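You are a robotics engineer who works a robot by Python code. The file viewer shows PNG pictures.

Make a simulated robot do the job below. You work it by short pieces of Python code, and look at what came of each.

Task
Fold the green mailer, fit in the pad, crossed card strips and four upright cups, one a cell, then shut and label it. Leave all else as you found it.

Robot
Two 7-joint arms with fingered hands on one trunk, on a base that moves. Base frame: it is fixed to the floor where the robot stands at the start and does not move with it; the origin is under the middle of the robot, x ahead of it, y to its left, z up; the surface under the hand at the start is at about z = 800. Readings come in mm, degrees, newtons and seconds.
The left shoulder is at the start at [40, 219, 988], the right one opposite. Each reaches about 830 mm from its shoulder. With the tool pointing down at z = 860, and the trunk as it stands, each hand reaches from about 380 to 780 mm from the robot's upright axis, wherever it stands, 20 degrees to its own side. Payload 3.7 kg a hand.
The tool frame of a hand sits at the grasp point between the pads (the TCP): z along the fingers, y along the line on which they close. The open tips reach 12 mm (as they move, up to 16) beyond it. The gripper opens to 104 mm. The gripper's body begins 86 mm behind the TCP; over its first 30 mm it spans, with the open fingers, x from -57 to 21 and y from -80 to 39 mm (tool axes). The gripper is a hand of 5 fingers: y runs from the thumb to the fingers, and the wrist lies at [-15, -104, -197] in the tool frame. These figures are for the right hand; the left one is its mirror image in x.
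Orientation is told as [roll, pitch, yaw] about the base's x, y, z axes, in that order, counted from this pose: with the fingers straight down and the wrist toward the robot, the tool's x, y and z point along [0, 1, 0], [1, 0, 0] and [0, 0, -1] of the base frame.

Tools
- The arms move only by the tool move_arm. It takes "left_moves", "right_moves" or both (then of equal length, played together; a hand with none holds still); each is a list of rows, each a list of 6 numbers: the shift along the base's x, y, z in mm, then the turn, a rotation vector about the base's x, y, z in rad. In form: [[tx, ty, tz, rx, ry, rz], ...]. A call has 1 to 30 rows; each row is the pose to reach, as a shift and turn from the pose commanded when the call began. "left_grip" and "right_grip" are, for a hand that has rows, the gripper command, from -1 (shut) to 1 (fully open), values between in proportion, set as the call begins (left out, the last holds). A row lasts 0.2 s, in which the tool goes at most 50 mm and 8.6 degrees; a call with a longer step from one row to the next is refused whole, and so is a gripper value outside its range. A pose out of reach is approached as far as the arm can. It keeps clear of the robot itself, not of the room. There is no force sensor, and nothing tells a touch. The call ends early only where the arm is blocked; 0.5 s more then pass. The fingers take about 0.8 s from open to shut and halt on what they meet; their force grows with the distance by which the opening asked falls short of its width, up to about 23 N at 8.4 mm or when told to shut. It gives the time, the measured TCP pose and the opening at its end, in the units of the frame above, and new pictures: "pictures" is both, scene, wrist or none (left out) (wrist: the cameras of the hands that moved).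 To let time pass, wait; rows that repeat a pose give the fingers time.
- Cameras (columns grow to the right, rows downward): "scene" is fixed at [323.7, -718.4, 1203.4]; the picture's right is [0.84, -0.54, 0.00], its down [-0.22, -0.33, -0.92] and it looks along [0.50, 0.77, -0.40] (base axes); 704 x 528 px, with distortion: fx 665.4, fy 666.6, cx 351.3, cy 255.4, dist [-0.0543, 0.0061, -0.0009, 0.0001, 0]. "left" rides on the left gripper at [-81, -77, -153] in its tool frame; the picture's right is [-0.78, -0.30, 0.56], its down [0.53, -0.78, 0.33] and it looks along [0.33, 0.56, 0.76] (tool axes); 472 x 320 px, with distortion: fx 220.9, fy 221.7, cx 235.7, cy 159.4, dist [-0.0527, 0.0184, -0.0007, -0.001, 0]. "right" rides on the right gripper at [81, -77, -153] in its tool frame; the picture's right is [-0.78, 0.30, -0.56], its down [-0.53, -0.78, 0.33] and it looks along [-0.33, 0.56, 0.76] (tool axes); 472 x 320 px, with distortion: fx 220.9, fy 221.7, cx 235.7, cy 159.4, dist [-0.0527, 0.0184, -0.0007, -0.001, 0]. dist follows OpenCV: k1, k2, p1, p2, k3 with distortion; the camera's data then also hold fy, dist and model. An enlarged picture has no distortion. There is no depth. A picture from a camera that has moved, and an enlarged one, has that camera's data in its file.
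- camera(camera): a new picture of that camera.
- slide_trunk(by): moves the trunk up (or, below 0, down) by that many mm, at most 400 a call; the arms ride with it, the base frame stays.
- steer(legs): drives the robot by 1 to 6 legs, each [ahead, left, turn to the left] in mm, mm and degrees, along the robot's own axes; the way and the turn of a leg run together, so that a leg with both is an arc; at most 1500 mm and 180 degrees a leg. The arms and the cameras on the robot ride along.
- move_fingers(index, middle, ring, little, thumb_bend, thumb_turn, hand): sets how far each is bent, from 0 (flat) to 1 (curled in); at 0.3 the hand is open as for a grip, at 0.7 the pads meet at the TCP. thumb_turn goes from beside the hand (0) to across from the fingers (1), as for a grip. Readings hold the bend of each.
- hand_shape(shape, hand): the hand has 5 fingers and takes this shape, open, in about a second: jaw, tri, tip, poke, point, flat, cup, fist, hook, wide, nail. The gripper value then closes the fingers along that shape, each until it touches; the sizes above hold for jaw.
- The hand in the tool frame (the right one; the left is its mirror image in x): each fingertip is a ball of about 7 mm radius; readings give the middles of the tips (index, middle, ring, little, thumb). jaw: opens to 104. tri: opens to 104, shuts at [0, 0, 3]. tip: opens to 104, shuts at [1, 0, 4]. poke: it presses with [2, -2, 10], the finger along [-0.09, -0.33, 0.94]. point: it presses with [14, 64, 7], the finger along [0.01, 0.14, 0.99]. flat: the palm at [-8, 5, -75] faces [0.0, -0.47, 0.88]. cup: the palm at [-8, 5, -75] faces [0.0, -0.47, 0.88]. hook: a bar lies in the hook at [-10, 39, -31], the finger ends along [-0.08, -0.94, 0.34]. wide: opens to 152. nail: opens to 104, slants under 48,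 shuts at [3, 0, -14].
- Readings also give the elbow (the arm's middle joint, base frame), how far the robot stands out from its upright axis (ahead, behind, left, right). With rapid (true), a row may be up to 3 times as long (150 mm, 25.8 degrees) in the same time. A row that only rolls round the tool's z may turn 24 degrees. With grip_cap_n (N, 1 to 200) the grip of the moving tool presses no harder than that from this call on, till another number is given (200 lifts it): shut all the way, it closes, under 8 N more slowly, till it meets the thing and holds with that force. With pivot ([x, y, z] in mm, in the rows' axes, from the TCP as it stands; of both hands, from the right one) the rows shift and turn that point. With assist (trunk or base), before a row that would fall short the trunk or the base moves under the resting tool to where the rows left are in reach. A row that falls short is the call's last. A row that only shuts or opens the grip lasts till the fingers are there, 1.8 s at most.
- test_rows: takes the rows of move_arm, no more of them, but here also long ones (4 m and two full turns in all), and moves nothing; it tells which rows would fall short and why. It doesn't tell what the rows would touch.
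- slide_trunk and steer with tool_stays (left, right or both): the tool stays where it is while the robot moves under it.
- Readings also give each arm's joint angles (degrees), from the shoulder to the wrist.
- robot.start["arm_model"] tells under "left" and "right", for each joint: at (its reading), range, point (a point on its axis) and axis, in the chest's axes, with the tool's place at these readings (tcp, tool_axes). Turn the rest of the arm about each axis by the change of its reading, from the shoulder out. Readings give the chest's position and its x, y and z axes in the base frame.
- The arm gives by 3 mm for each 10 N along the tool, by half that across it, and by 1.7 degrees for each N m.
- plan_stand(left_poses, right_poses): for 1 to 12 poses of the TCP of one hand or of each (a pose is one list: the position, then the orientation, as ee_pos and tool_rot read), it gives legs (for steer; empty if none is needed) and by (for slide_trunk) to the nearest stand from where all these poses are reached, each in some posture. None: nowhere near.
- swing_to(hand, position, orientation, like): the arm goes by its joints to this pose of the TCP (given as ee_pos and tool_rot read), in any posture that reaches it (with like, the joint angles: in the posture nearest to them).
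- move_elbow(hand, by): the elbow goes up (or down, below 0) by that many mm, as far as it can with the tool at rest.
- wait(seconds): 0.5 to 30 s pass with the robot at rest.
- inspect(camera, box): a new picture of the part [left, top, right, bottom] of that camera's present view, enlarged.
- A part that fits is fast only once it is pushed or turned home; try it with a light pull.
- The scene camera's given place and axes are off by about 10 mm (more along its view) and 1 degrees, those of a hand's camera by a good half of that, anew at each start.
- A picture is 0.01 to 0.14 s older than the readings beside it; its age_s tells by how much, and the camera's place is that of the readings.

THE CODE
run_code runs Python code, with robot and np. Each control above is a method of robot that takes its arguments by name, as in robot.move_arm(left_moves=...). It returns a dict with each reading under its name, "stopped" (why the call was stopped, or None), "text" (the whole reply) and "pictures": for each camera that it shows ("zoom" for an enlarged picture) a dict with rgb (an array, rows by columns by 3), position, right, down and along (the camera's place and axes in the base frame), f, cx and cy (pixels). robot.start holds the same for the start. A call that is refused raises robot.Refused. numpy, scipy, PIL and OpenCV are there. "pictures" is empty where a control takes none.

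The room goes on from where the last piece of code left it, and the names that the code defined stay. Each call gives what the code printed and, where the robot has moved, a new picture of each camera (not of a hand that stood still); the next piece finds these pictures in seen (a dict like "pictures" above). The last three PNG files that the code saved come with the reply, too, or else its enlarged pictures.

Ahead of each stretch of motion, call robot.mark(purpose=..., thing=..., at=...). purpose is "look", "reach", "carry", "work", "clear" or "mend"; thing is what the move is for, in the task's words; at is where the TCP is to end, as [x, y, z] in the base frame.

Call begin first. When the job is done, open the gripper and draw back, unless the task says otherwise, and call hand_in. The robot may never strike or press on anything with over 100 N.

Request:
begin()

```text
The code runs in /workdir/runs/start0.
clock: 0.0
left_ee_pos: [559.0, 189.6, 1021.1]
left_tool_rot: [0.1, 0.1, 0.0]
left_opening: 103.5
left_shape: jaw
left_bend: [0.3, 0.3, 0.3, 0.3, 0.3, 0.97]
left_fingertips: [[-6.1, 58.4, 3.0], [11.1, 58.4, 3.9], [27.9, 60.0, 0.3], [43.0, 57.5, -18.8], [-1.2, -58.9, 1.8]]
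left_joint angles: [91.1, 28.9, -43.8, 86.0, 54.8, -110.6, 37.6]
left_elbow: [324.0, 358.7, 1010.4]
right_ee_pos: [442.3, -215.4, 1016.9]
right_tool_rot: [0.0, 0.0, 0.1]
right_opening: 103.8
right_shape: jaw
right_bend: [0.3, 0.3, 0.3, 0.3, 0.3, 0.97]
right_fingertips: [[5.8, 57.8, 3.4], [-11.5, 58.9, 4.0], [-28.1, 58.8, -0.1], [-43.0, 56.9, -19.5], [-0.2, -59.0, 1.6]]
right_joint angles: [94.6, 46.2, -46.9, 112.2, -104.8, 114.4, -125.5]
right_elbow: [266.2, -438.4, 1021.8]
trunk travel left (down, up): [-225.0, 246.0]
robot x, y, heading: [1.3, 0.4, 0.1]
stands out: [635.0, 427.0, 439.0, 516.0]
chest position: [2.1, -0.5, 987.6]
chest axes: [[1.0, 0.0, -0.0018], [0.0, 1.0, 0.0003], [0.0018, -0.0003, 1.0]]
at 0 s; pictures: scene, right, left
```

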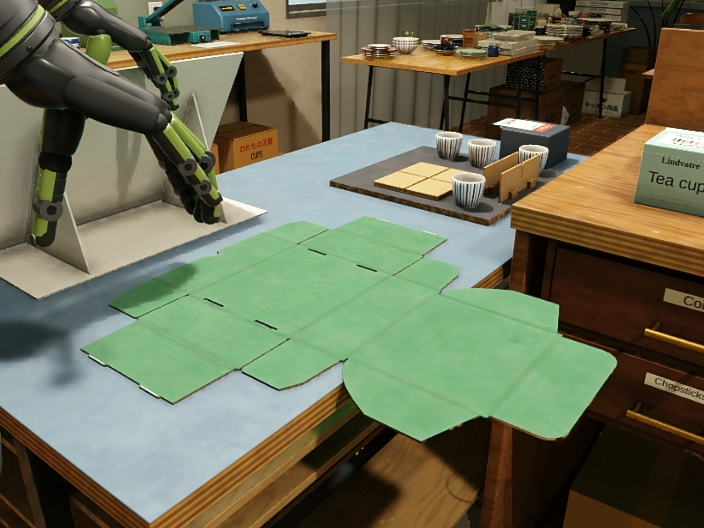

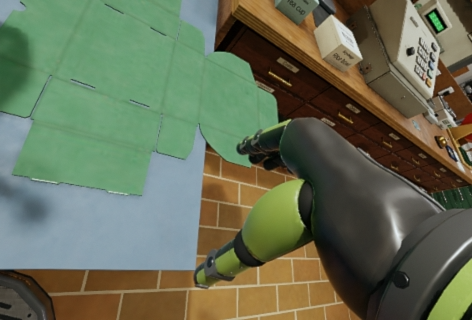

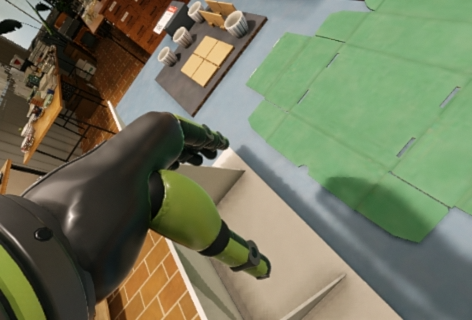

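```python
from PIL import Image
import cv2, os
print(robot.start.keys())
print(robot.start['text'])
print(robot.start['arm_model'])
for k,v in robot.start['pictures'].items():
    print(k,{kk:(vv if kk!='rgb' else vv.shape) for kk,vv in v.items()})
r=robot.inspect(camera='scene',box=[60,200,400,440]); Image.fromarray(r['pictures']['zoom']['rgb']).save('a.png')
print({kk:(vv if kk!='rgb' else vv.shape) for kk,vv in r['pictures']['zoom'].items()})
r=robot.inspect(camera='scene',box=[320,100,600,240]); Image.fromarray(r['pictures']['zoom']['rgb']).save('b.png')
r=robot.inspect(camera='scene',box=[300,200,640,460]); Image.fromarray(r['pictures']['zoom']['rgb']).save('c.png')
```

```text
dict_keys(['stopped', 'text', 'clock', 'left_ee_pos', 'left_tool_rot', 'left_opening', 'left_shape', 'left_bend', 'left_fingertips', 'left_joint angles', 'left_elbow', 'right_ee_pos', 'right_tool_rot', 'right_opening', 'right_shape', 'right_bend', 'right_fingertips', 'right_joint angles', 'right_elbow', 'trunk travel left (down, up)', 'robot x, y, heading', 'stands out', 'chest position', 'chest axes', 'pictures', 'arm_model'])
clock: 0.0
left_ee_pos: [559.0, 189.6, 1021.1]
left_tool_rot: [0.1, 0.1, 0.0]
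left_opening: 103.5
left_shape: jaw
left_bend: [0.3, 0.3, 0.3, 0.3, 0.3, 0.97]
left_fingertips: [[-6.1, 58.4, 3.0], [11.1, 58.4, 3.9], [27.9, 60.0, 0.3], [43.0, 57.5, -18.8], [-1.2, -58.9, 1.8]]
left_joint angles: [91.1, 28.9, -43.8, 86.0, 54.8, -110.6, 37.6]
left_elbow: [324.0, 358.7, 1010.4]
right_ee_pos: [442.3, -215.4, 1016.9]
right_tool_rot: [0.0, 0.0, 0.1]
right_opening: 103.8
right_shape: jaw
right_bend: [0.3, 0.3, 0.3, 0.3, 0.3, 0.97]
right_fingertips: [[5.8, 57.8, 3.4], [-11.5, 58.9, 4.0], [-28.1, 58.8, -0.1], [-43.0, 56.9, -19.5], [-0.2, -59.0, 1.6]]
right_joint angles: [94.6, 46.2, -46.9, 112.2, -104.8, 114.4, -125.5]
right_elbow: [266.2, -438.4, 1021.8]
trunk travel left (down, up): [-225.0, 246.0]
robot x, y, heading: [1.3, 0.4, 0.1]
stands out: [635.0, 427.0, 439.0, 516.0]
chest position: [2.1, -0.5, 987.6]
chest axes: [[1.0, 0.0, -0.0018], [0.0, 1.0, 0.0003], [0.0018, -0.0003, 1.0]]
{'left': {'at': [91.05, 28.92, -43.76, 86.05, 54.78, -110.57, 37.56], 'range': [[-66.0, 170.0], [-23.0, 147.0], [-147.0, 147.0], [2.0, 144.0], [-164.0, 164.0], [-115.0, 115.0], [-172.0, 172.0]], 'point': [[38.2, 150.9, 0.6], [38.2, 219.5, 0.6], [121.5, 265.5, 2.2], [322.2, 360.7, 20.7], [374.8, 317.8, 88.3], [450.3, 204.2, 233.3], [483.6, 204.2, 189.5]], 'axis': [[0.0, -1.0, 0.0003], [-0.0201, 0.0003, 0.9998], [-0.8751, -0.4835, -0.0175], [0.3631, -0.6324, -0.6843], [-0.3794, 0.5704, -0.7284], [-0.4858, -0.7929, -0.3679], [-0.6039, 0.0002, 0.797]], 'slides': [False, False, False, False, False, False, False], 'tcp': [555.3, 189.1, 36.4], 'tool_axes': [[0.0, 1.0, -0.0003], [1.0, 0.0, 0.0027], [0.0027, -0.0003, -1.0]]}, 'right': {'at': [94.59, 46.15, -46.91, 112.24, -104.81, 114.37, -125.53], 'range': [[-66.0, 170.0], [-23.0, 147.0], [-147.0, 147.0], [2.0, 144.0], [-164.0, 164.0],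 [-115.0, 115.0], [-172.0, 172.0]], 'point': [[38.2, -150.3, 0.7], [38.2, -218.8, 0.7], [103.9, -287.4, 6.1], [266.6, -437.5, 33.2], [299.1, -377.5, 100.5], [333.5, -229.9, 229.6], [366.7, -229.9, 185.8]], 'axis': [[0.0, -1.0, 0.0003], [0.0817, -0.0003, -0.9967], [0.6904, -0.7212, 0.0569], [-0.5507, -0.473, 0.6877], [0.1728, 0.7415, 0.6484], [-0.6487, 0.581, -0.4916], [0.6039, -0.0002, -0.7971]], 'slides': [False, False, False, False, False, False, False], 'tcp': [438.5, -214.9, 32.6], 'tool_axes': [[0.0, 1.0, -0.0003], [1.0, 0.0, 0.0026], [0.0026, -0.0003, -1.0]]}}
scene {'position': array([ 323.7, -718.4, 1203.4]), 'right': array([ 0.8389, -0.5442,  0.    ]), 'down': array([-0.2153, -0.3319, -0.9184]), 'along': array([ 0.4998,  0.7705, -0.3957]), 'f': 665.4, 'cx': 351.3, 'cy': 255.4, 'fy': 666.6, 'dist': array([-0.0543,  0.0061, -0.0009,  0.0001,  0.    ]), 'model': 'radial', 'age_s': 0.02, 'rgb': (528, 704, 3)}
right {'position': array([ 366.6, -134.5, 1169.7]), 'right': array([ 0.2955, -0.7767,  0.5562]), 'down': array([-0.7776, -0.5338, -0.3322]), 'along': array([ 0.555 , -0.3343, -0.7617]), 'f': 220.9, 'cx': 235.7, 'cy': 159.4, 'fy': 221.7, 'dist': array([-0.0527,  0.0184, -0.0007, -0.001 ,  0.    ]), 'model': 'radial', 'age_s': 0.043, 'rgb': (320, 472, 3)}
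left {'position': array([ 481.8,  107.9, 1174.6]), 'right': array([-0.2966, -0.7758, -0.5569]), 'down': array([-0.7779,  0.5346, -0.3303]), 'along': array([ 0.5541,  0.3352, -0.762 ]), 'f': 220.9, 'cx': 235.7, 'cy': 159.4, 'fy': 221.7, 'dist': array([-0.0527,  0.0184, -0.0007, -0.001 ,  0.    ]), 'model': 'radial', 'age_s': 0.02, 'rgb': (320, 472, 3)}
{'position': array([ 323.7, -718.4, 1203.4]), 'right': array([ 0.8389, -0.5442,  0.    ]), 'down': array([-0.2153, -0.3319, -0.9184]), 'along': array([ 0.4998,  0.7705, -0.3957]), 'f': 1359.0, 'cx': 603.9, 'cy': 128.0, 'age_s': 0.02, 'rgb': (525, 704, 3)}
at 0 s; pictures: a.png, b.png, c.png
```

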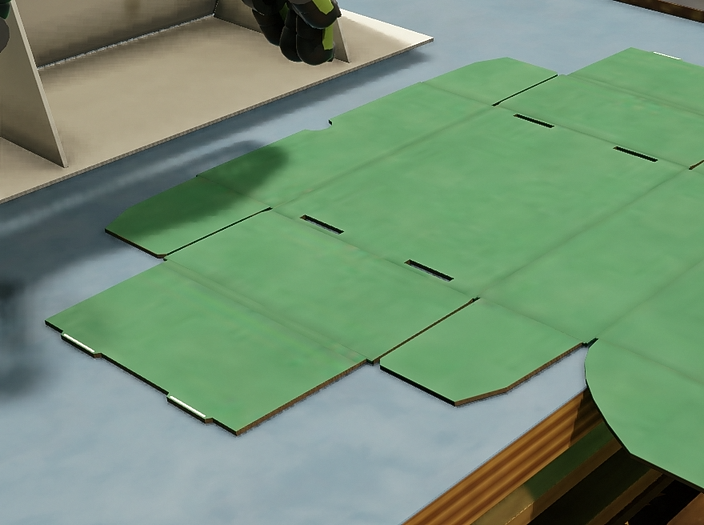

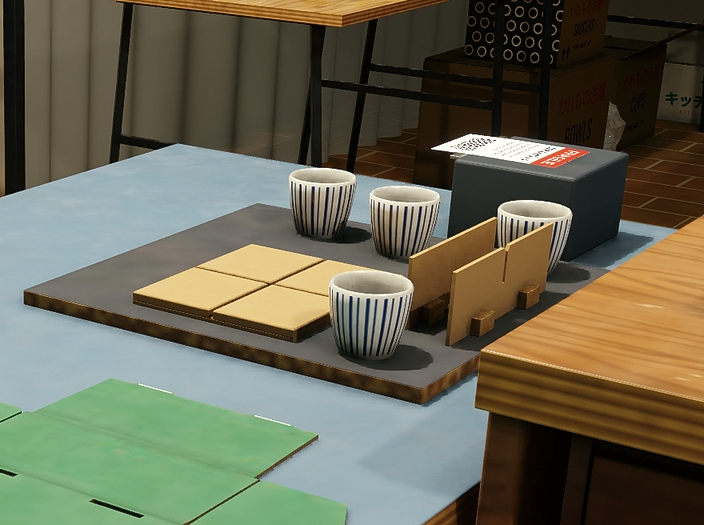

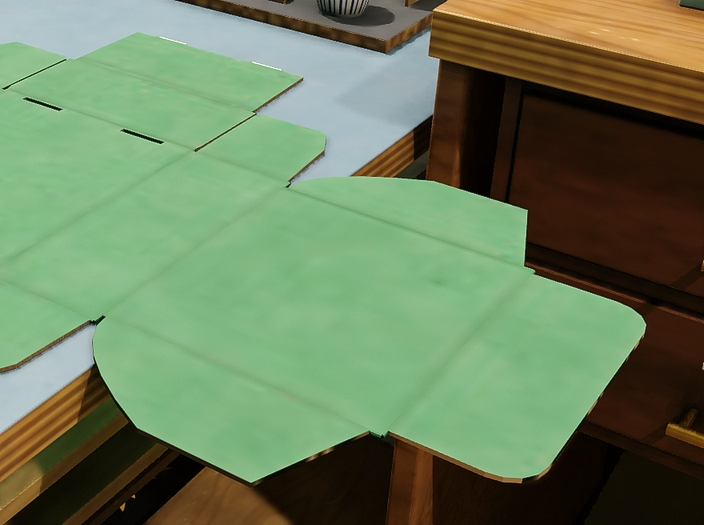

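```python
import numpy as np
from scipy.spatial.transform import Rotation as Rot
def proj(cam,P):
    P=np.asarray(P,float); d=P-np.asarray(cam['position'])
    x=d@cam['right']; y=d@cam['down']; z=d@cam['along']
    x=x/z;y=y/z
    if 'dist' in cam and cam['dist'] is not None:
        k1,k2,p1,p2,k3=cam['dist']; r2=x*x+y*y
        k=1+k1*r2+k2*r2*r2+k3*r2**3
        x,y=x*k+2*p1*x*y+p2*(r2+2*x*x), y*k+p1*(r2+2*y*y)+2*p2*x*y
    u=cam['f']*x+cam['cx']; v=cam.get('fy',cam['f'])*y+cam['cy']
    u=np.where(z>1,u,-1e4)
    return np.stack([u,v],-1)
def ray(cam,u,v):
    x=(u-cam['cx'])/cam['f']; y=(v-cam['cy'])/cam.get('fy',cam['f'])
    if 'dist' in cam and cam['dist'] is not None:
        K=np.array([[cam['f'],0,cam['cx']],[0,cam['fy'],cam['cy']],[0,0,1]])
        x,y=cv2.undistortPointsIter(np.array([[[u,v]]],float),K,np.array(cam['dist']),None,None,(3,50,1e-9))[0,0]
    d=x*np.asarray(cam['right'])+y*np.asarray(cam['down'])+np.asarray(cam['along'])
    return d/np.linalg.norm(d)
def onz(cam,u,v,z):
    d=ray(cam,u,v); p=np.asarray(cam['position']); return p+d*(z-p[2])/d[2]
def tri(obs):
    A=np.zeros((3,3));b=np.zeros(3)
    for cam,u,v in obs:
        d=ray(cam,u,v); M=np.eye(3)-np.outer(d,d); A+=M;b+=M@cam['position']
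    P=np.linalg.solve(A,b)
    return P,[np.round(np.linalg.norm(np.cross(P-c['position'],ray(c,u,v))),1) for c,u,v in obs]
def top(cam,z,xr,yr,s=1.5,grid=50):
    # picture: up=+x, left=+y
    xs=np.arange(xr[1],xr[0],-1/s); ys=np.arange(yr[1],yr[0],-1/s)
    X,Y=np.meshgrid(xs,ys,indexing='ij')
    uv=proj(cam,np.stack([X,Y,np.full_like(X,z)],-1)).astype(np.float32)
    im=cv2.remap(cam['rgb'],uv[...,0],uv[...,1],cv2.INTER_CUBIC)
    im=np.ascontiguousarray(im)
    if grid:
        ov=im.copy()
        for x in range(int(np.ceil(xr[0]/grid)*grid),int(xr[1]),grid):
            r=int(round((xr[1]-x)*s)); cv2.line(ov,(0,r),(im.shape[1],r),(255,255,0),1); cv2.putText(im,str(x),(2,r-2),0,0.4,(255,0,0),1);cv2.putText(ov,str(x),(2,r-2),0,0.4,(255,0,0),1)
        for y in range(int(np.ceil(yr[0]/grid)*grid),int(yr[1]),grid):
            c=int(round((yr[1]-y)*s)); cv2.line(ov,(c,0),(c,im.shape[0]),(255,255,0),1); cv2.putText(im,str(y),(c+2,12),0,0.4,(255,0,0),1);cv2.putText(ov,str(y),(c+2,12),0,0.4,(255,0,0),1)
        im=cv2.addWeighted(im,0.75,ov,0.25,0)
    return im
def sv(im,n): Image.fromarray(im).save(n)
S0=robot.start['pictures']
sv(top(S0['scene'],803,(300,1400),(-550,450),0.9),'a.png')
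sv(top(S0['right'],803,(300,1400),(-550,450),0.9),'b.png')
sv(top(S0['left'],803,(300,1400),(-550,450),0.9),'c.png')
```

```text
at 0 s; pictures: a.png, b.png, c.png
```

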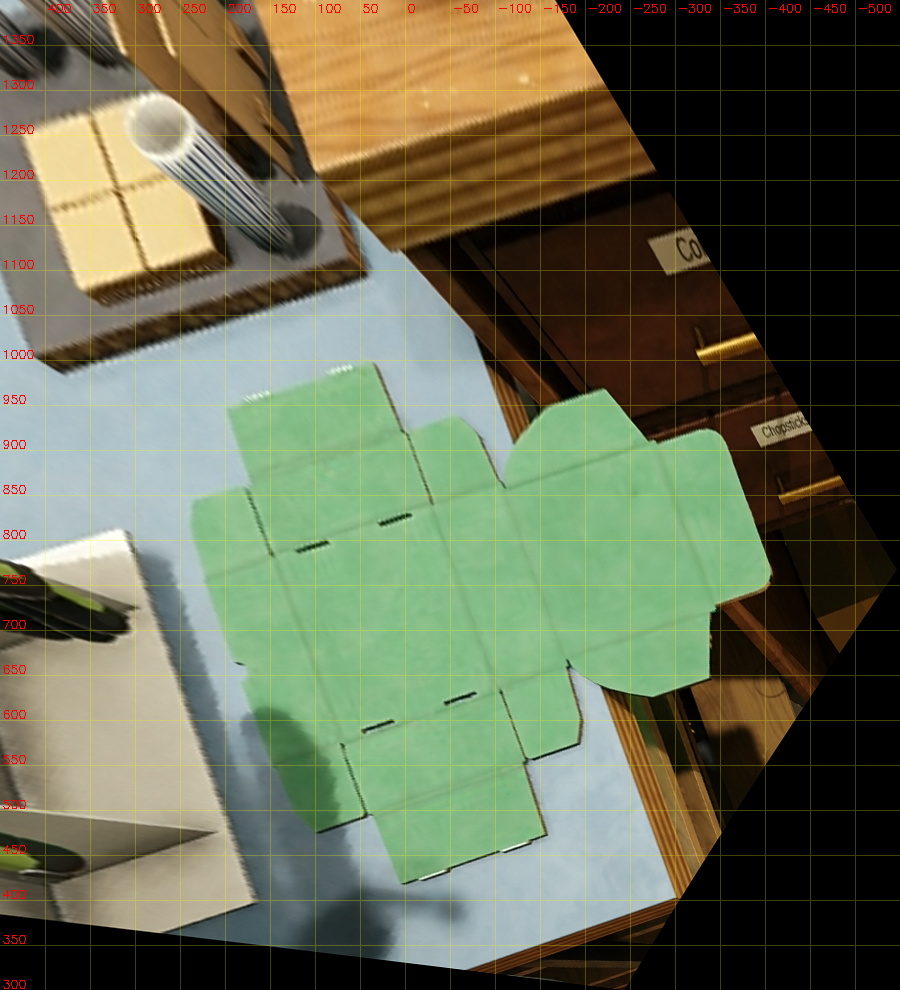

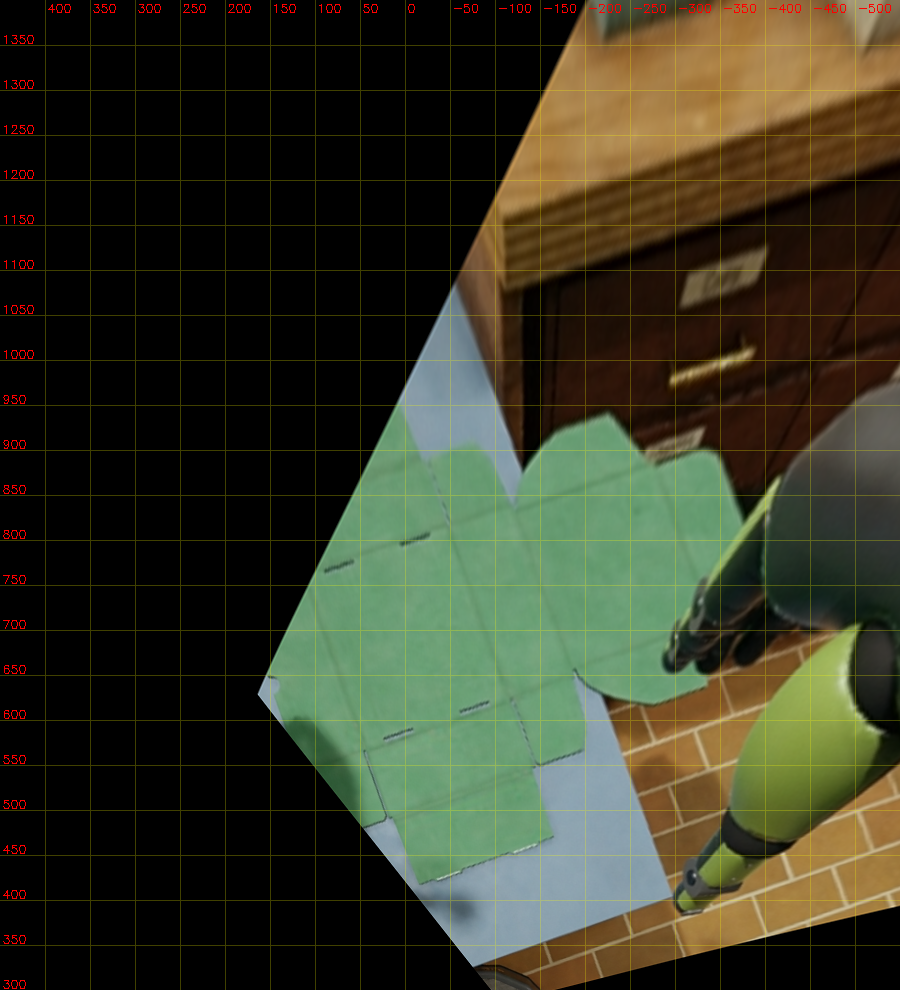

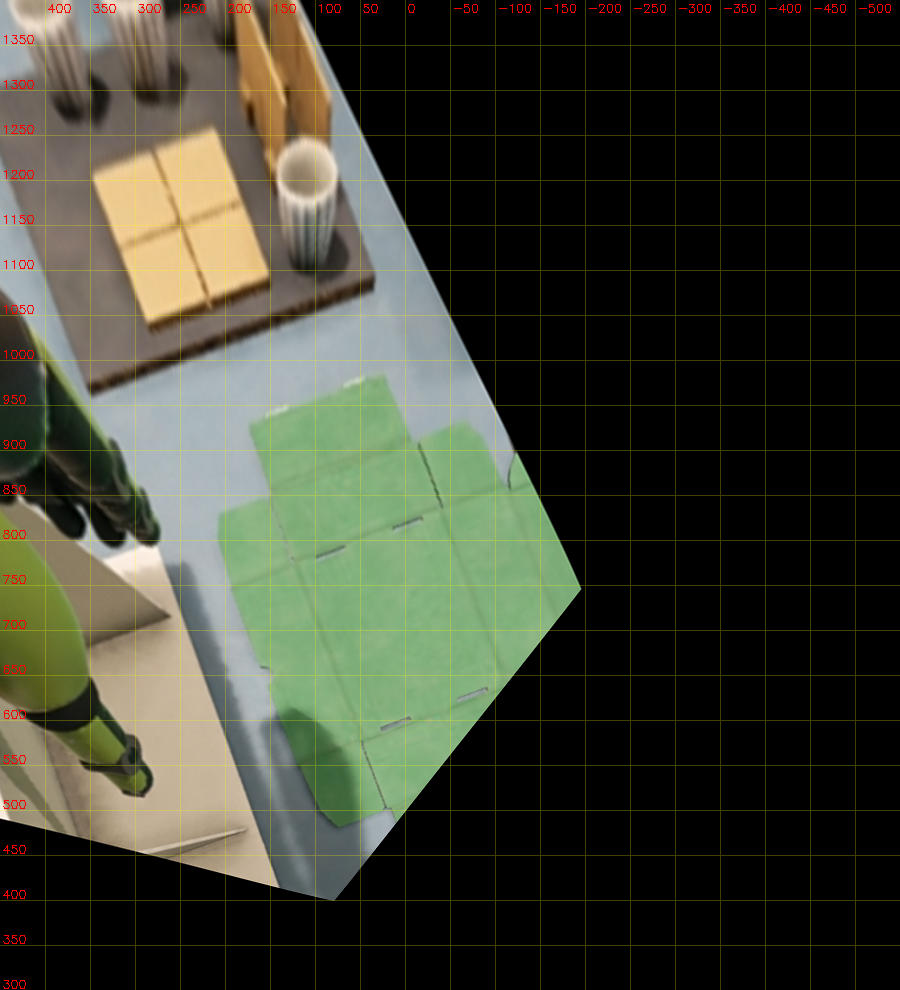

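```python
import time
def zoom(camera,box,name=None):
    z=robot.inspect(camera=camera,box=[int(b) for b in box])['pictures']['zoom']
    if name: sv(z['rgb'],name)
    return z
z1=zoom('scene',[70,320,200,418],'a.png')
z2=zoom('scene',[200,300,360,420],'b.png')
z3=zoom('scene',[0,40,330,320],'c.png')
```

```text
at 0 s; pictures: a.png, b.png, c.png
```

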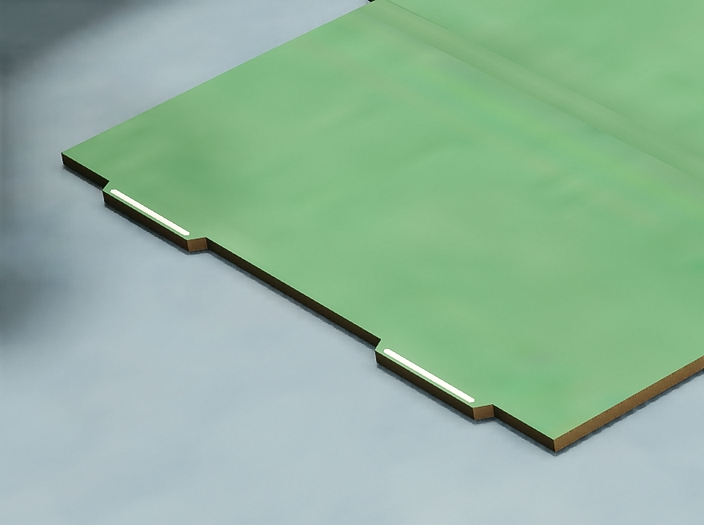

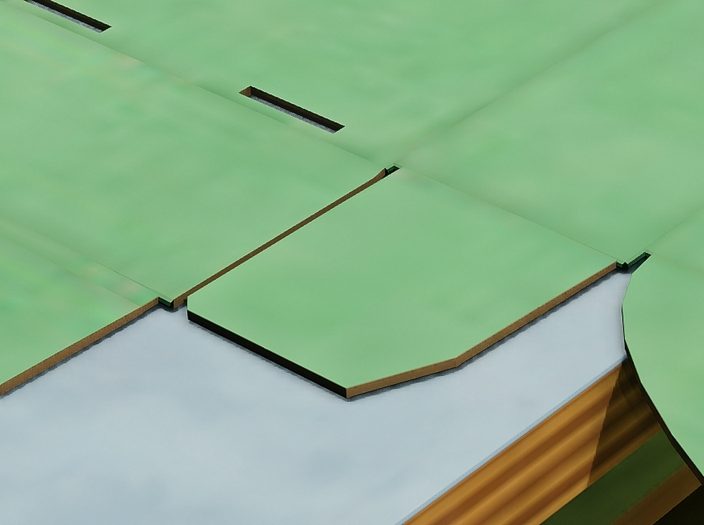

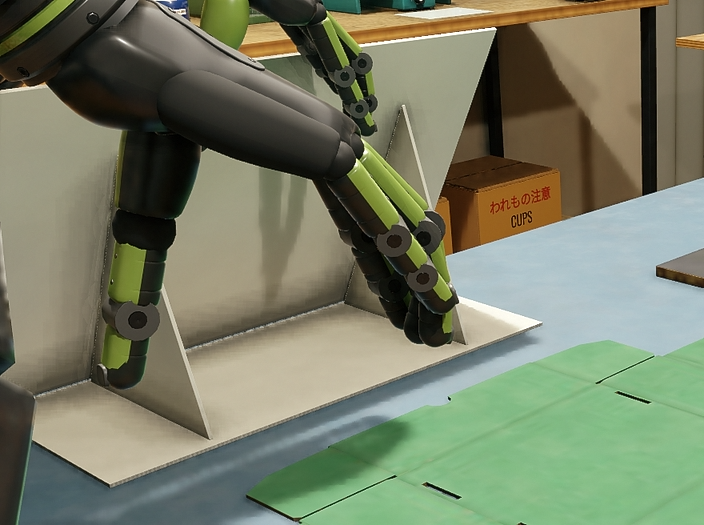

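```python
sc=S0['scene'];L0=S0['left'];R0=S0['right']
for n,(u,v) in dict(nearR=(150,524),farL=(391,122),leftedge=(220,175),farR=(588,156),rightedge=(505,265),nearedge=(0,405),trayNL=(330,186),trayNR=(490,225),trayFL=(421,146),standFR=(267,211),standNR=(36,298)).items():
    print(n,onz(sc,u,v,800).round(0))
sv(cv2.resize(L0['rgb'],None,fx=2.5,fy=2.5,interpolation=cv2.INTER_CUBIC),'a.png')
sv(cv2.resize(R0['rgb'],None,fx=2.5,fy=2.5,interpolation=cv2.INTER_CUBIC),'b.png')
sv(cv2.resize(sc['rgb'],None,fx=2,fy=2,interpolation=cv2.INTER_CUBIC),'c.png')
```

```text
nearR [ 404. -299.  800.]
farL [1455.  815.  800.]
leftedge [834. 583. 800.]
farR [1627.  260.  800.]
rightedge [1005.  -88.  800.]
nearedge [323. -61. 800.]
trayNL [990. 387. 800.]
trayNR [1105.   48.  800.]
trayFL [1351.  547.  800.]
standFR [815. 321. 800.]
standNR [397. 177. 800.]
at 0 s; pictures: a.png, b.png, c.png
```

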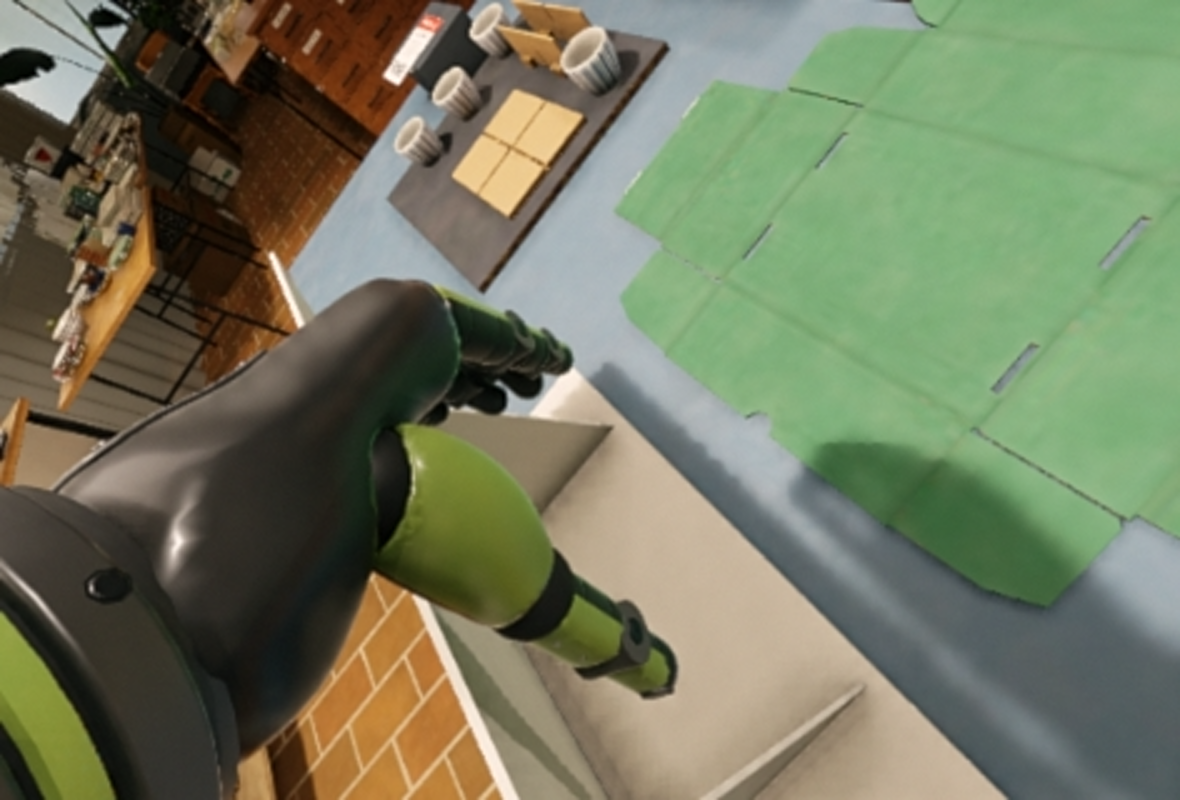

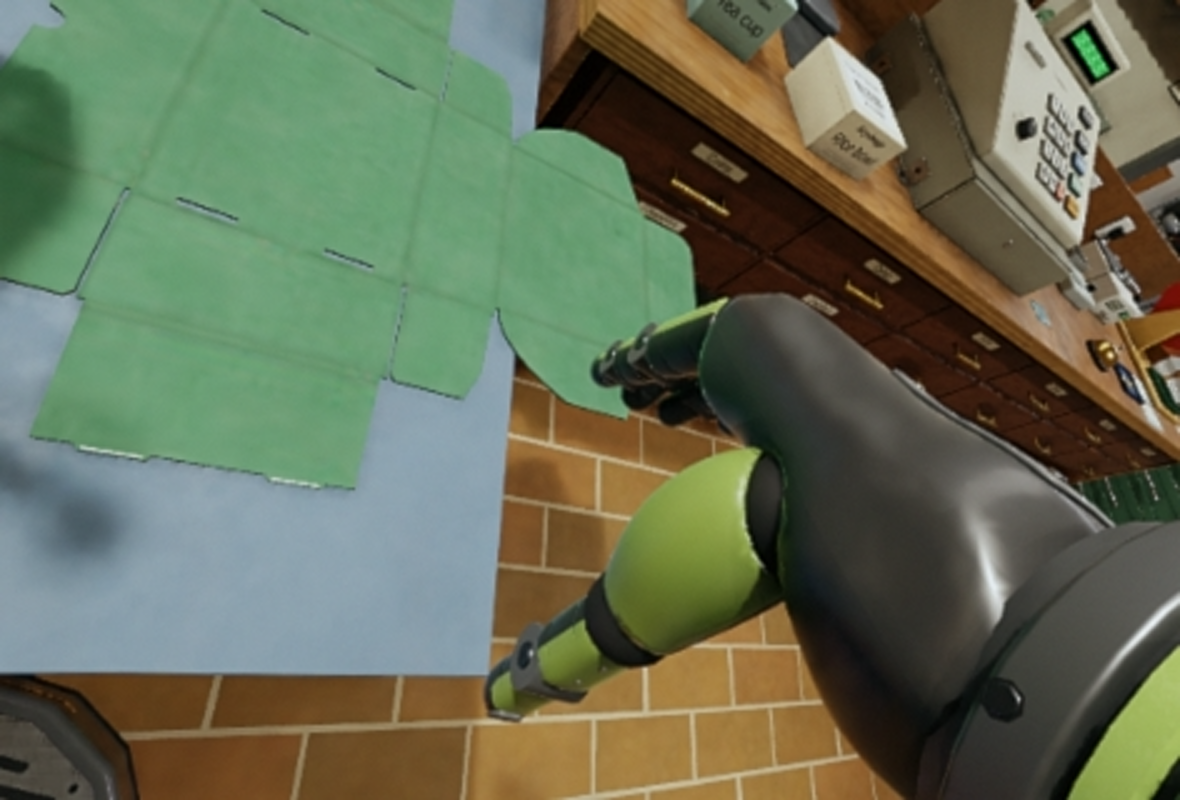

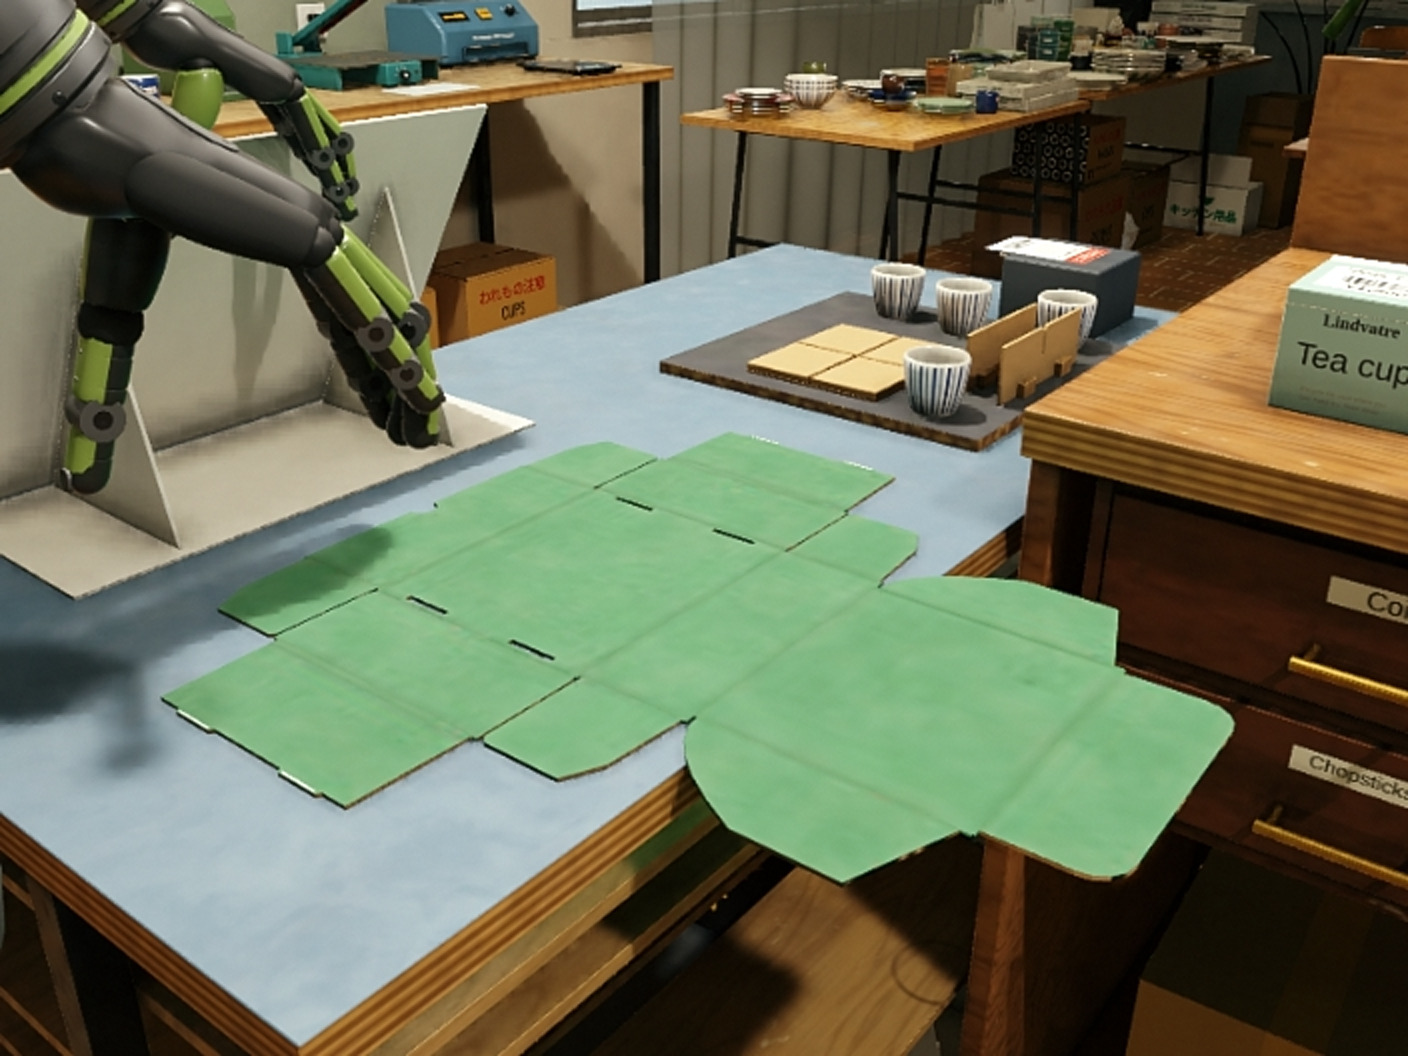

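```python
def hires(camera,box=None,k=3):
    """undistorted mosaic at k times the resolution"""
    c0=robot.camera(camera=camera)['pictures'][camera]
    H,W=c0['rgb'].shape[:2]
    if box is None: box=[0,0,W,H]
    l,t,r,b=box
    tw,th=W/k,H/k
    nx=max(1,int(np.ceil((r-l)/(tw*0.88)))); ny=max(1,int(np.ceil((b-t)/(th*0.88))))
    f=c0['f']*k
    tiles=[]
    for i in range(nx):
        for j in range(ny):
            x0=l+(r-l-tw)*(i/(nx-1) if nx>1 else 0.5); y0=t+(b-t-th)*(j/(ny-1) if ny>1 else 0.5)
            x0=min(max(x0,0),W-tw); y0=min(max(y0,0),H-th)
            tiles.append(zoom(camera,[round(x0),round(y0),min(W,round(x0+tw)),min(H,round(y0+th))]))
    ex=[]
    for z in tiles:
        h,w=z['rgb'].shape[:2]
        ex.append([(0-z['cx'])/z['f'],(0-z['cy'])/z['f'],(w-1-z['cx'])/z['f'],(h-1-z['cy'])/z['f']])
    ex=np.array(ex); x0,y0=ex[:,:2].min(0); x1,y1=ex[:,2:].max(0)
    Wn,Hn=int((x1-x0)*f),int((y1-y0)*f); cx,cy=-x0*f,-y0*f
    acc=np.zeros((Hn,Wn,3),np.float32); wt=np.zeros((Hn,Wn),np.float32)
    for z in tiles:
        s=f/z['f']; M=np.array([[s,0,cx-s*z['cx']],[0,s,cy-s*z['cy']]])
        h,w=z['rgb'].shape[:2]
        m=np.minimum.outer(np.minimum(np.arange(h),np.arange(h)[::-1]),np.minimum(np.arange(w),np.arange(w)[::-1])).astype(np.float32)
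        m=np.clip(m-1,0,None)
        mm=cv2.warpAffine(m,M,(Wn,Hn)); acc+=cv2.warpAffine(z['rgb'].astype(np.float32),M,(Wn,Hn))*mm[...,None]; wt+=mm
    im=(acc/np.maximum(wt,1e-3)[...,None]).clip(0,255).astype(np.uint8)
    z=tiles[0]
    return dict(position=z['position'],right=z['right'],down=z['down'],along=z['along'],f=f,cx=cx,cy=cy,rgb=im)
t=time.time()
HS=hires('scene',k=3); HL=hires('left',k=3); HR=hires('right',k=3)
print(time.time()-t,HS['rgb'].shape,HL['rgb'].shape)
sv(HL['rgb'],'a.png');sv(HR['rgb'],'b.png')
import pickle; pickle.dump((HS,HL,HR),open('start_hi.pkl','wb'))
```

```text
40.56367301940918 (1618, 2168, 3) (993, 1473, 3)
at 0 s; pictures: a.png, b.png
```

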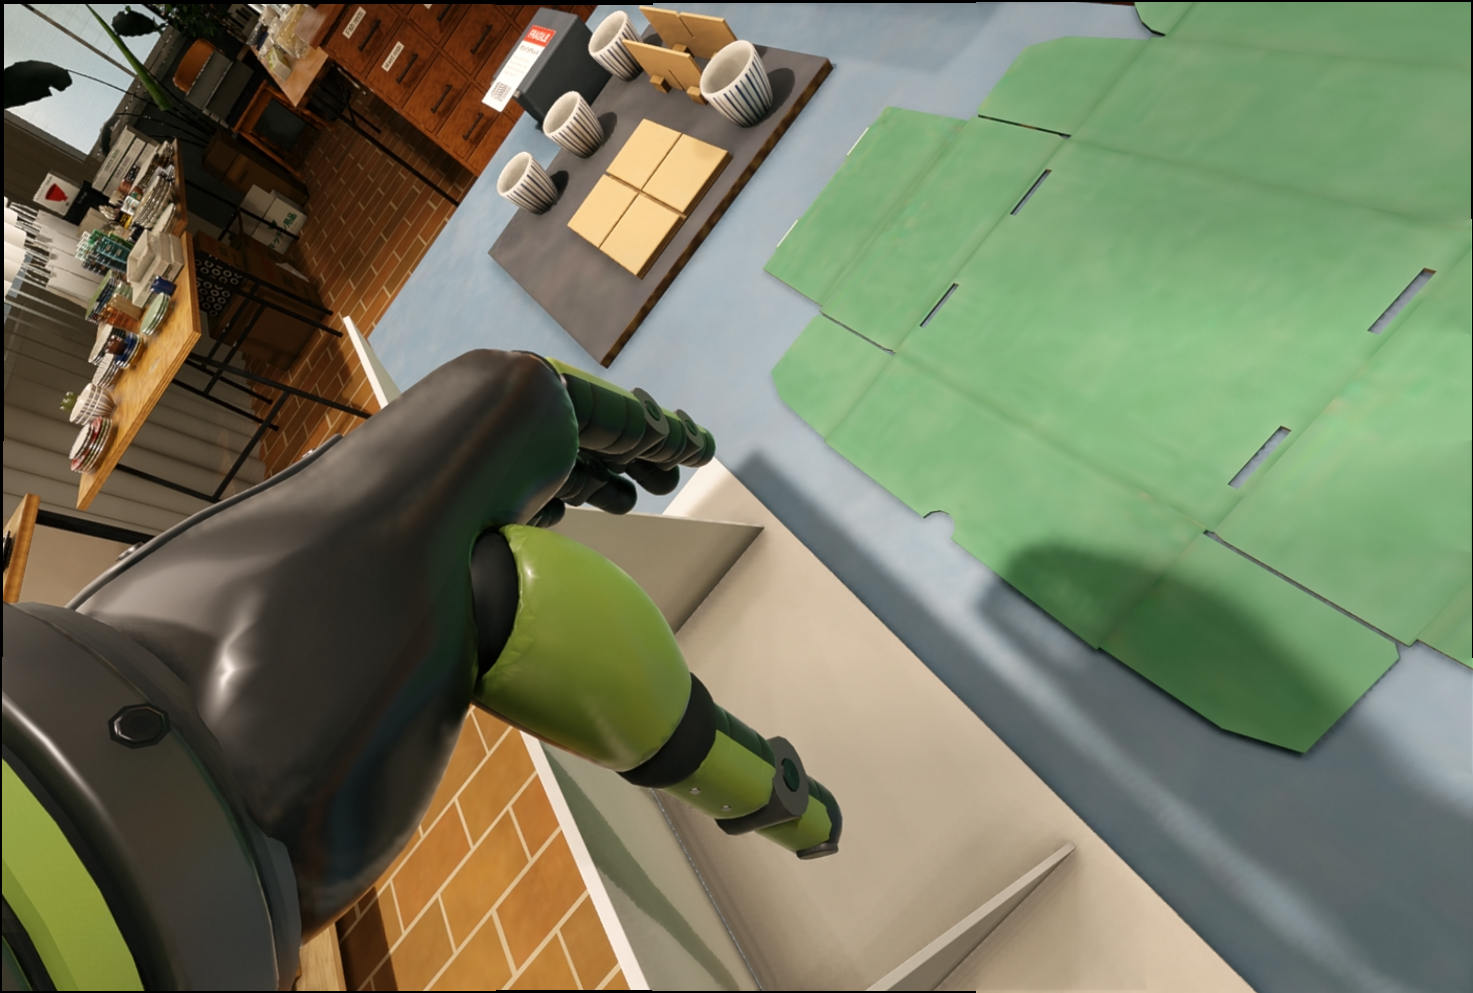

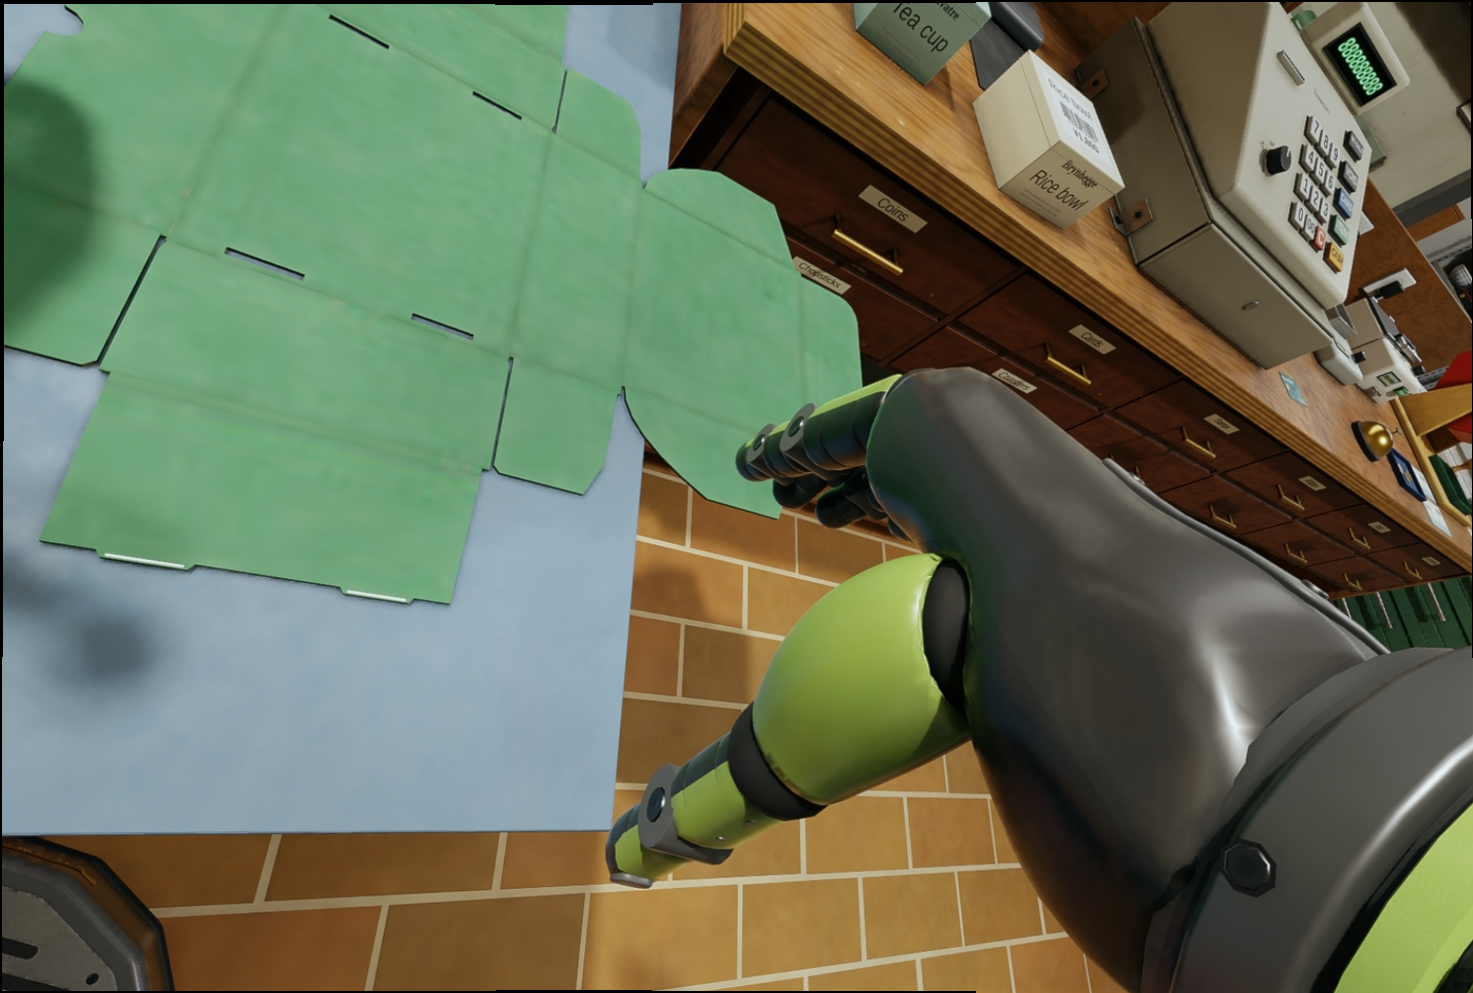

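```python
def crop(cam,box,s=1,name='a.png',step=50):
    l,t,r,b=box
    im=cam['rgb'][t:b,l:r]
    im=np.ascontiguousarray(cv2.resize(im,None,fx=s,fy=s,interpolation=cv2.INTER_CUBIC))
    if step:
        for x in range((l//step+1)*step,r,step):
            c=int((x-l+0.5)*s); cv2.line(im,(c,0),(c,8),(255,255,0),1); cv2.putText(im,str(x),(c+2,18),0,0.35,(255,255,0),1)
        for y in range((t//step+1)*step,b,step):
            c=int((y-t+0.5)*s); cv2.line(im,(0,c),(8,c),(255,255,0),1); cv2.putText(im,str(y),(10,c+4),0,0.35,(255,255,0),1)
    sv(im,name)
crop(HS,[200,600,1500,1400],1,'a.png',100)
crop(HS,[900,300,2000,1400],1,'b.png',100)
```

```text
at 0 s; pictures: a.png, b.png
```

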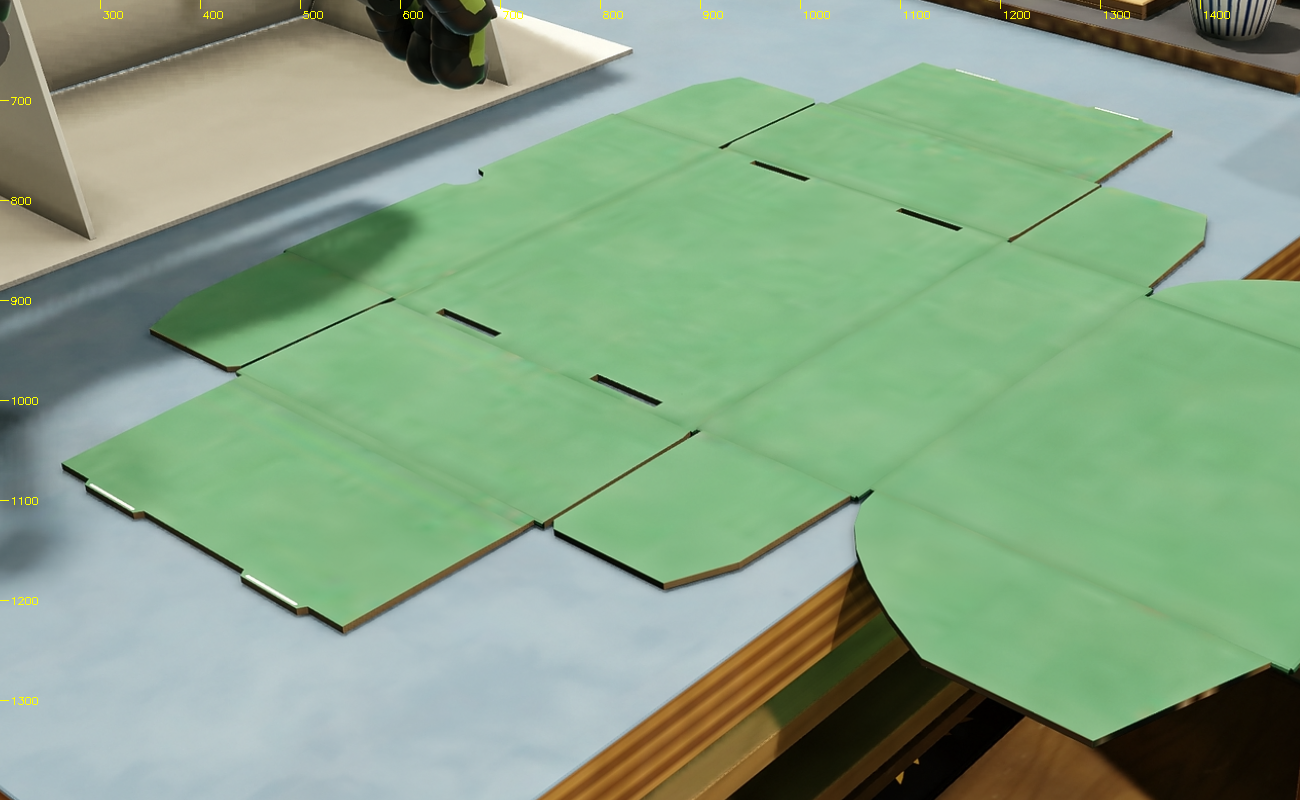

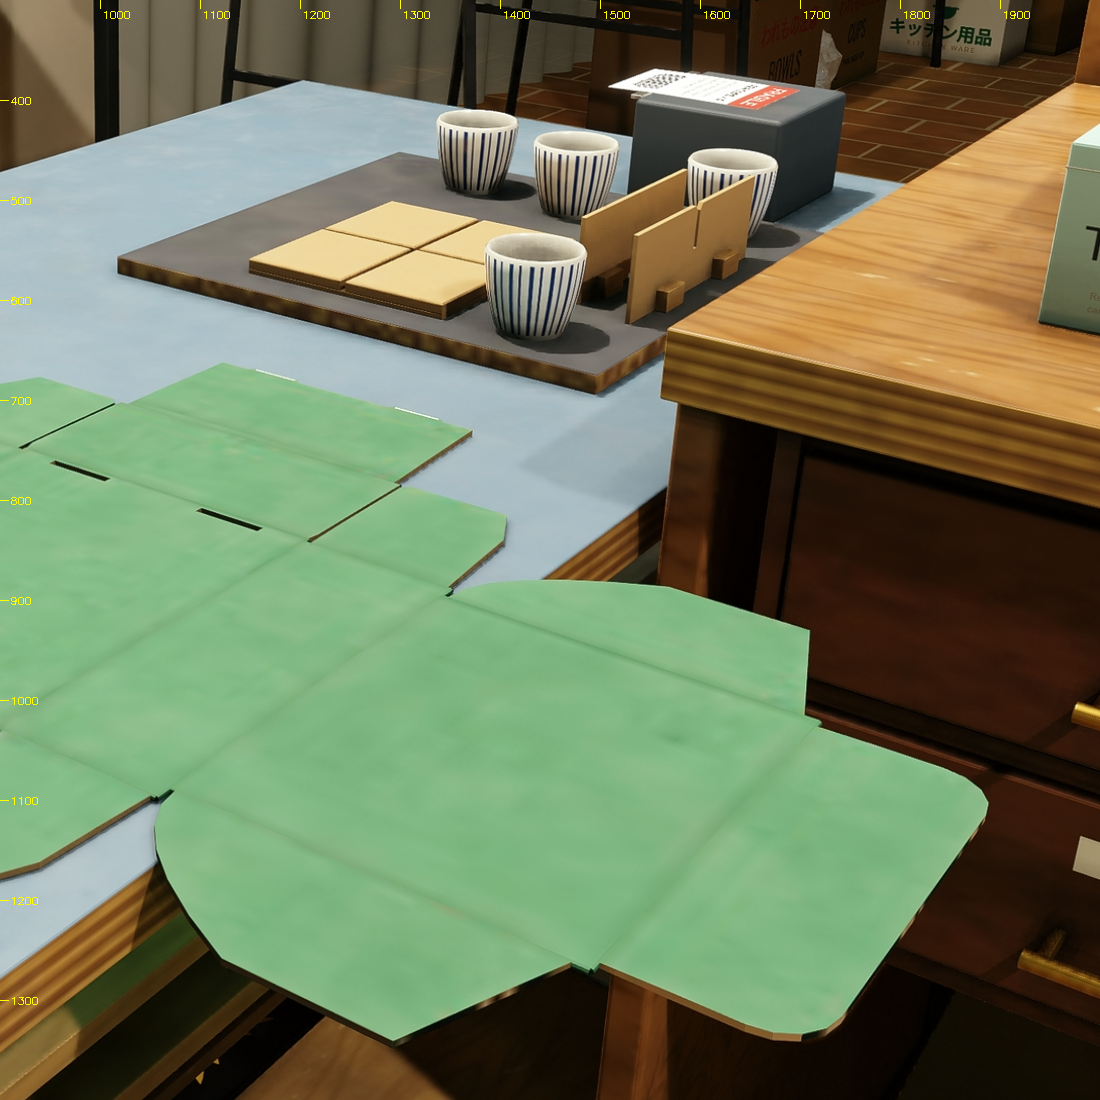

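```python
from scipy.optimize import least_squares
FE={
'inNL':dict(S=(262,1064),R=(40,541)),'inNR':dict(S=(543,1227),R=(450,603)),
'inFL':dict(S=(1122,663),L=(764,269)),'inFR':dict(S=(1372,731),L=(888,107)),
'earNL':dict(S=(350,930),L=(1304,752)),'earNR':dict(S=(865,1183),R=(584,493)),
'sNL':dict(S=(669,922),L=(1259,457),R=(265,264)),'sNR':dict(S=(826,989),L=(1401,300),R=(443,327)),
'sFL':dict(S=(980,770),L=(939,305),R=(359,31)),'sFR':dict(S=(1129,819),L=(1031,192),R=(497,105)),
'notF':dict(S=(679,770),L=(923,516),R=(65,6)),'notN':dict(S=(643,783),L=(952,538),R=(46,32)),
'_dF1':dict(S=(1710,931),R=(774,205)),'_dF2':dict(S=(1568,887),R=(716,171)),
'_dN1':dict(S=(1296,1340),R=(779,518)),'_dN2':dict(S=(1122,1259),R=(707,498)),
'_trNL':dict(S=(1018,557),L=(603,364)),'_trNR':dict(S=(1497,675),L=(829,59)),'_trFL':dict(S=(1299,453),L=(488,253)),
'_pNL':dict(S=(1149,559),L=(638,276)),'_pNR':dict(S=(1344,605),L=(727,151)),'_pFL':dict(S=(1293,502),L=(568,225)),
}
def adj(cam,p):
    c=dict(cam); R=Rot.from_rotvec(np.radians(p[3:6])).as_matrix()
    c['position']=np.asarray(cam['position'])+p[:3]
    for k in('right','down','along'): c[k]=R@np.asarray(cam[k])
    return c
C0=dict(S=HS,L=HL,R=HR); names=list(FE)
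P0=np.array([tri([(C0[c],*uv) for c,uv in FE[n].items()])[0] for n in names])
def res(x):
    cams={c:adj(C0[c],x[6*i:6*i+6]) for i,c in enumerate('SLR')}
    P=x[19:].reshape(-1,3); zt=x[18]; r=[]
    for n,p in zip(names,P):
        for c,uv in FE[n].items(): r+=list((proj(cams[c],p)-uv)/1.0)
        if n[0]!='_': r.append((p[2]-zt)/0.3)
    r+=list(x[0:3]/8)+list(x[3:6]/0.7)+list(x[6:9]/3.5)+list(x[9:12]/0.4)+list(x[12:15]/3.5)+list(x[15:18]/0.4)+[(zt-803)/10]
    return np.array(r)
o=least_squares(res,np.r_[np.zeros(18),803,P0.ravel()])
x=o.x; print(x[:18].reshape(3,6).round(2),x[18],o.cost)
PT=dict(zip(names,x[19:].reshape(-1,3)))
for n in names: print(n,PT[n].round(1))
CS,CL,CR=[adj(C0[c],x[6*i:6*i+6]) for i,c in enumerate('SLR')]
cov=np.linalg.inv(o.jac.T@o.jac); print(np.sqrt(np.diag(cov))[:22].round(2))
```

```text
[[ 9.52  2.24 -6.58 -0.72  0.05  0.25]
 [-3.21  1.43 -0.28  0.27 -0.09 -0.84]
 [ 1.38 -1.86  2.42  0.08 -0.39  0.31]] 795.8098148065222 14.70901223810897
inNL [422.4 -13.9 795.8]
inNR [ 478.  -167.1  795.8]
inFL [932.8 171.3 795.8]
inFR [988.6  18.  795.7]
earNL [477.7  76.9 795.7]
earNR [ 578.6 -201.6  795.8]
sNL [593.6  11.  795.9]
sNR [625.2 -76.3 796. ]
sFL [787.3  81.2 795.9]
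sFR [818.4  -6.2 795.8]
notF [660.2 161.9 795.7]
notN [638.5 154.1 795.9]
_dF1 [ 966.7 -229.4  794.8]
_dF2 [ 947.2 -165.6  793.5]
_dN1 [ 652.9 -343.2  795. ]
_dN2 [ 630.4 -281.6  794.7]
_trNL [969.1 347.4 804.9]
_trNR [1085.5   27.   804.2]
_trFL [1295.1  466.7  803.8]
_pNL [1022.3  275.3  814.3]
_pNR [1072.4  143.7  813.7]
_pFL [1183.1  333.   813.8]
[3.85 6.56 2.95 0.11 0.1  0.26 2.62 3.01 2.52 0.21 0.16 0.26 2.48 2.6
 2.5  0.19 0.19 0.25 4.2  2.57 2.67 4.22]
at 0 s; pictures: none, as the robot has not moved
```

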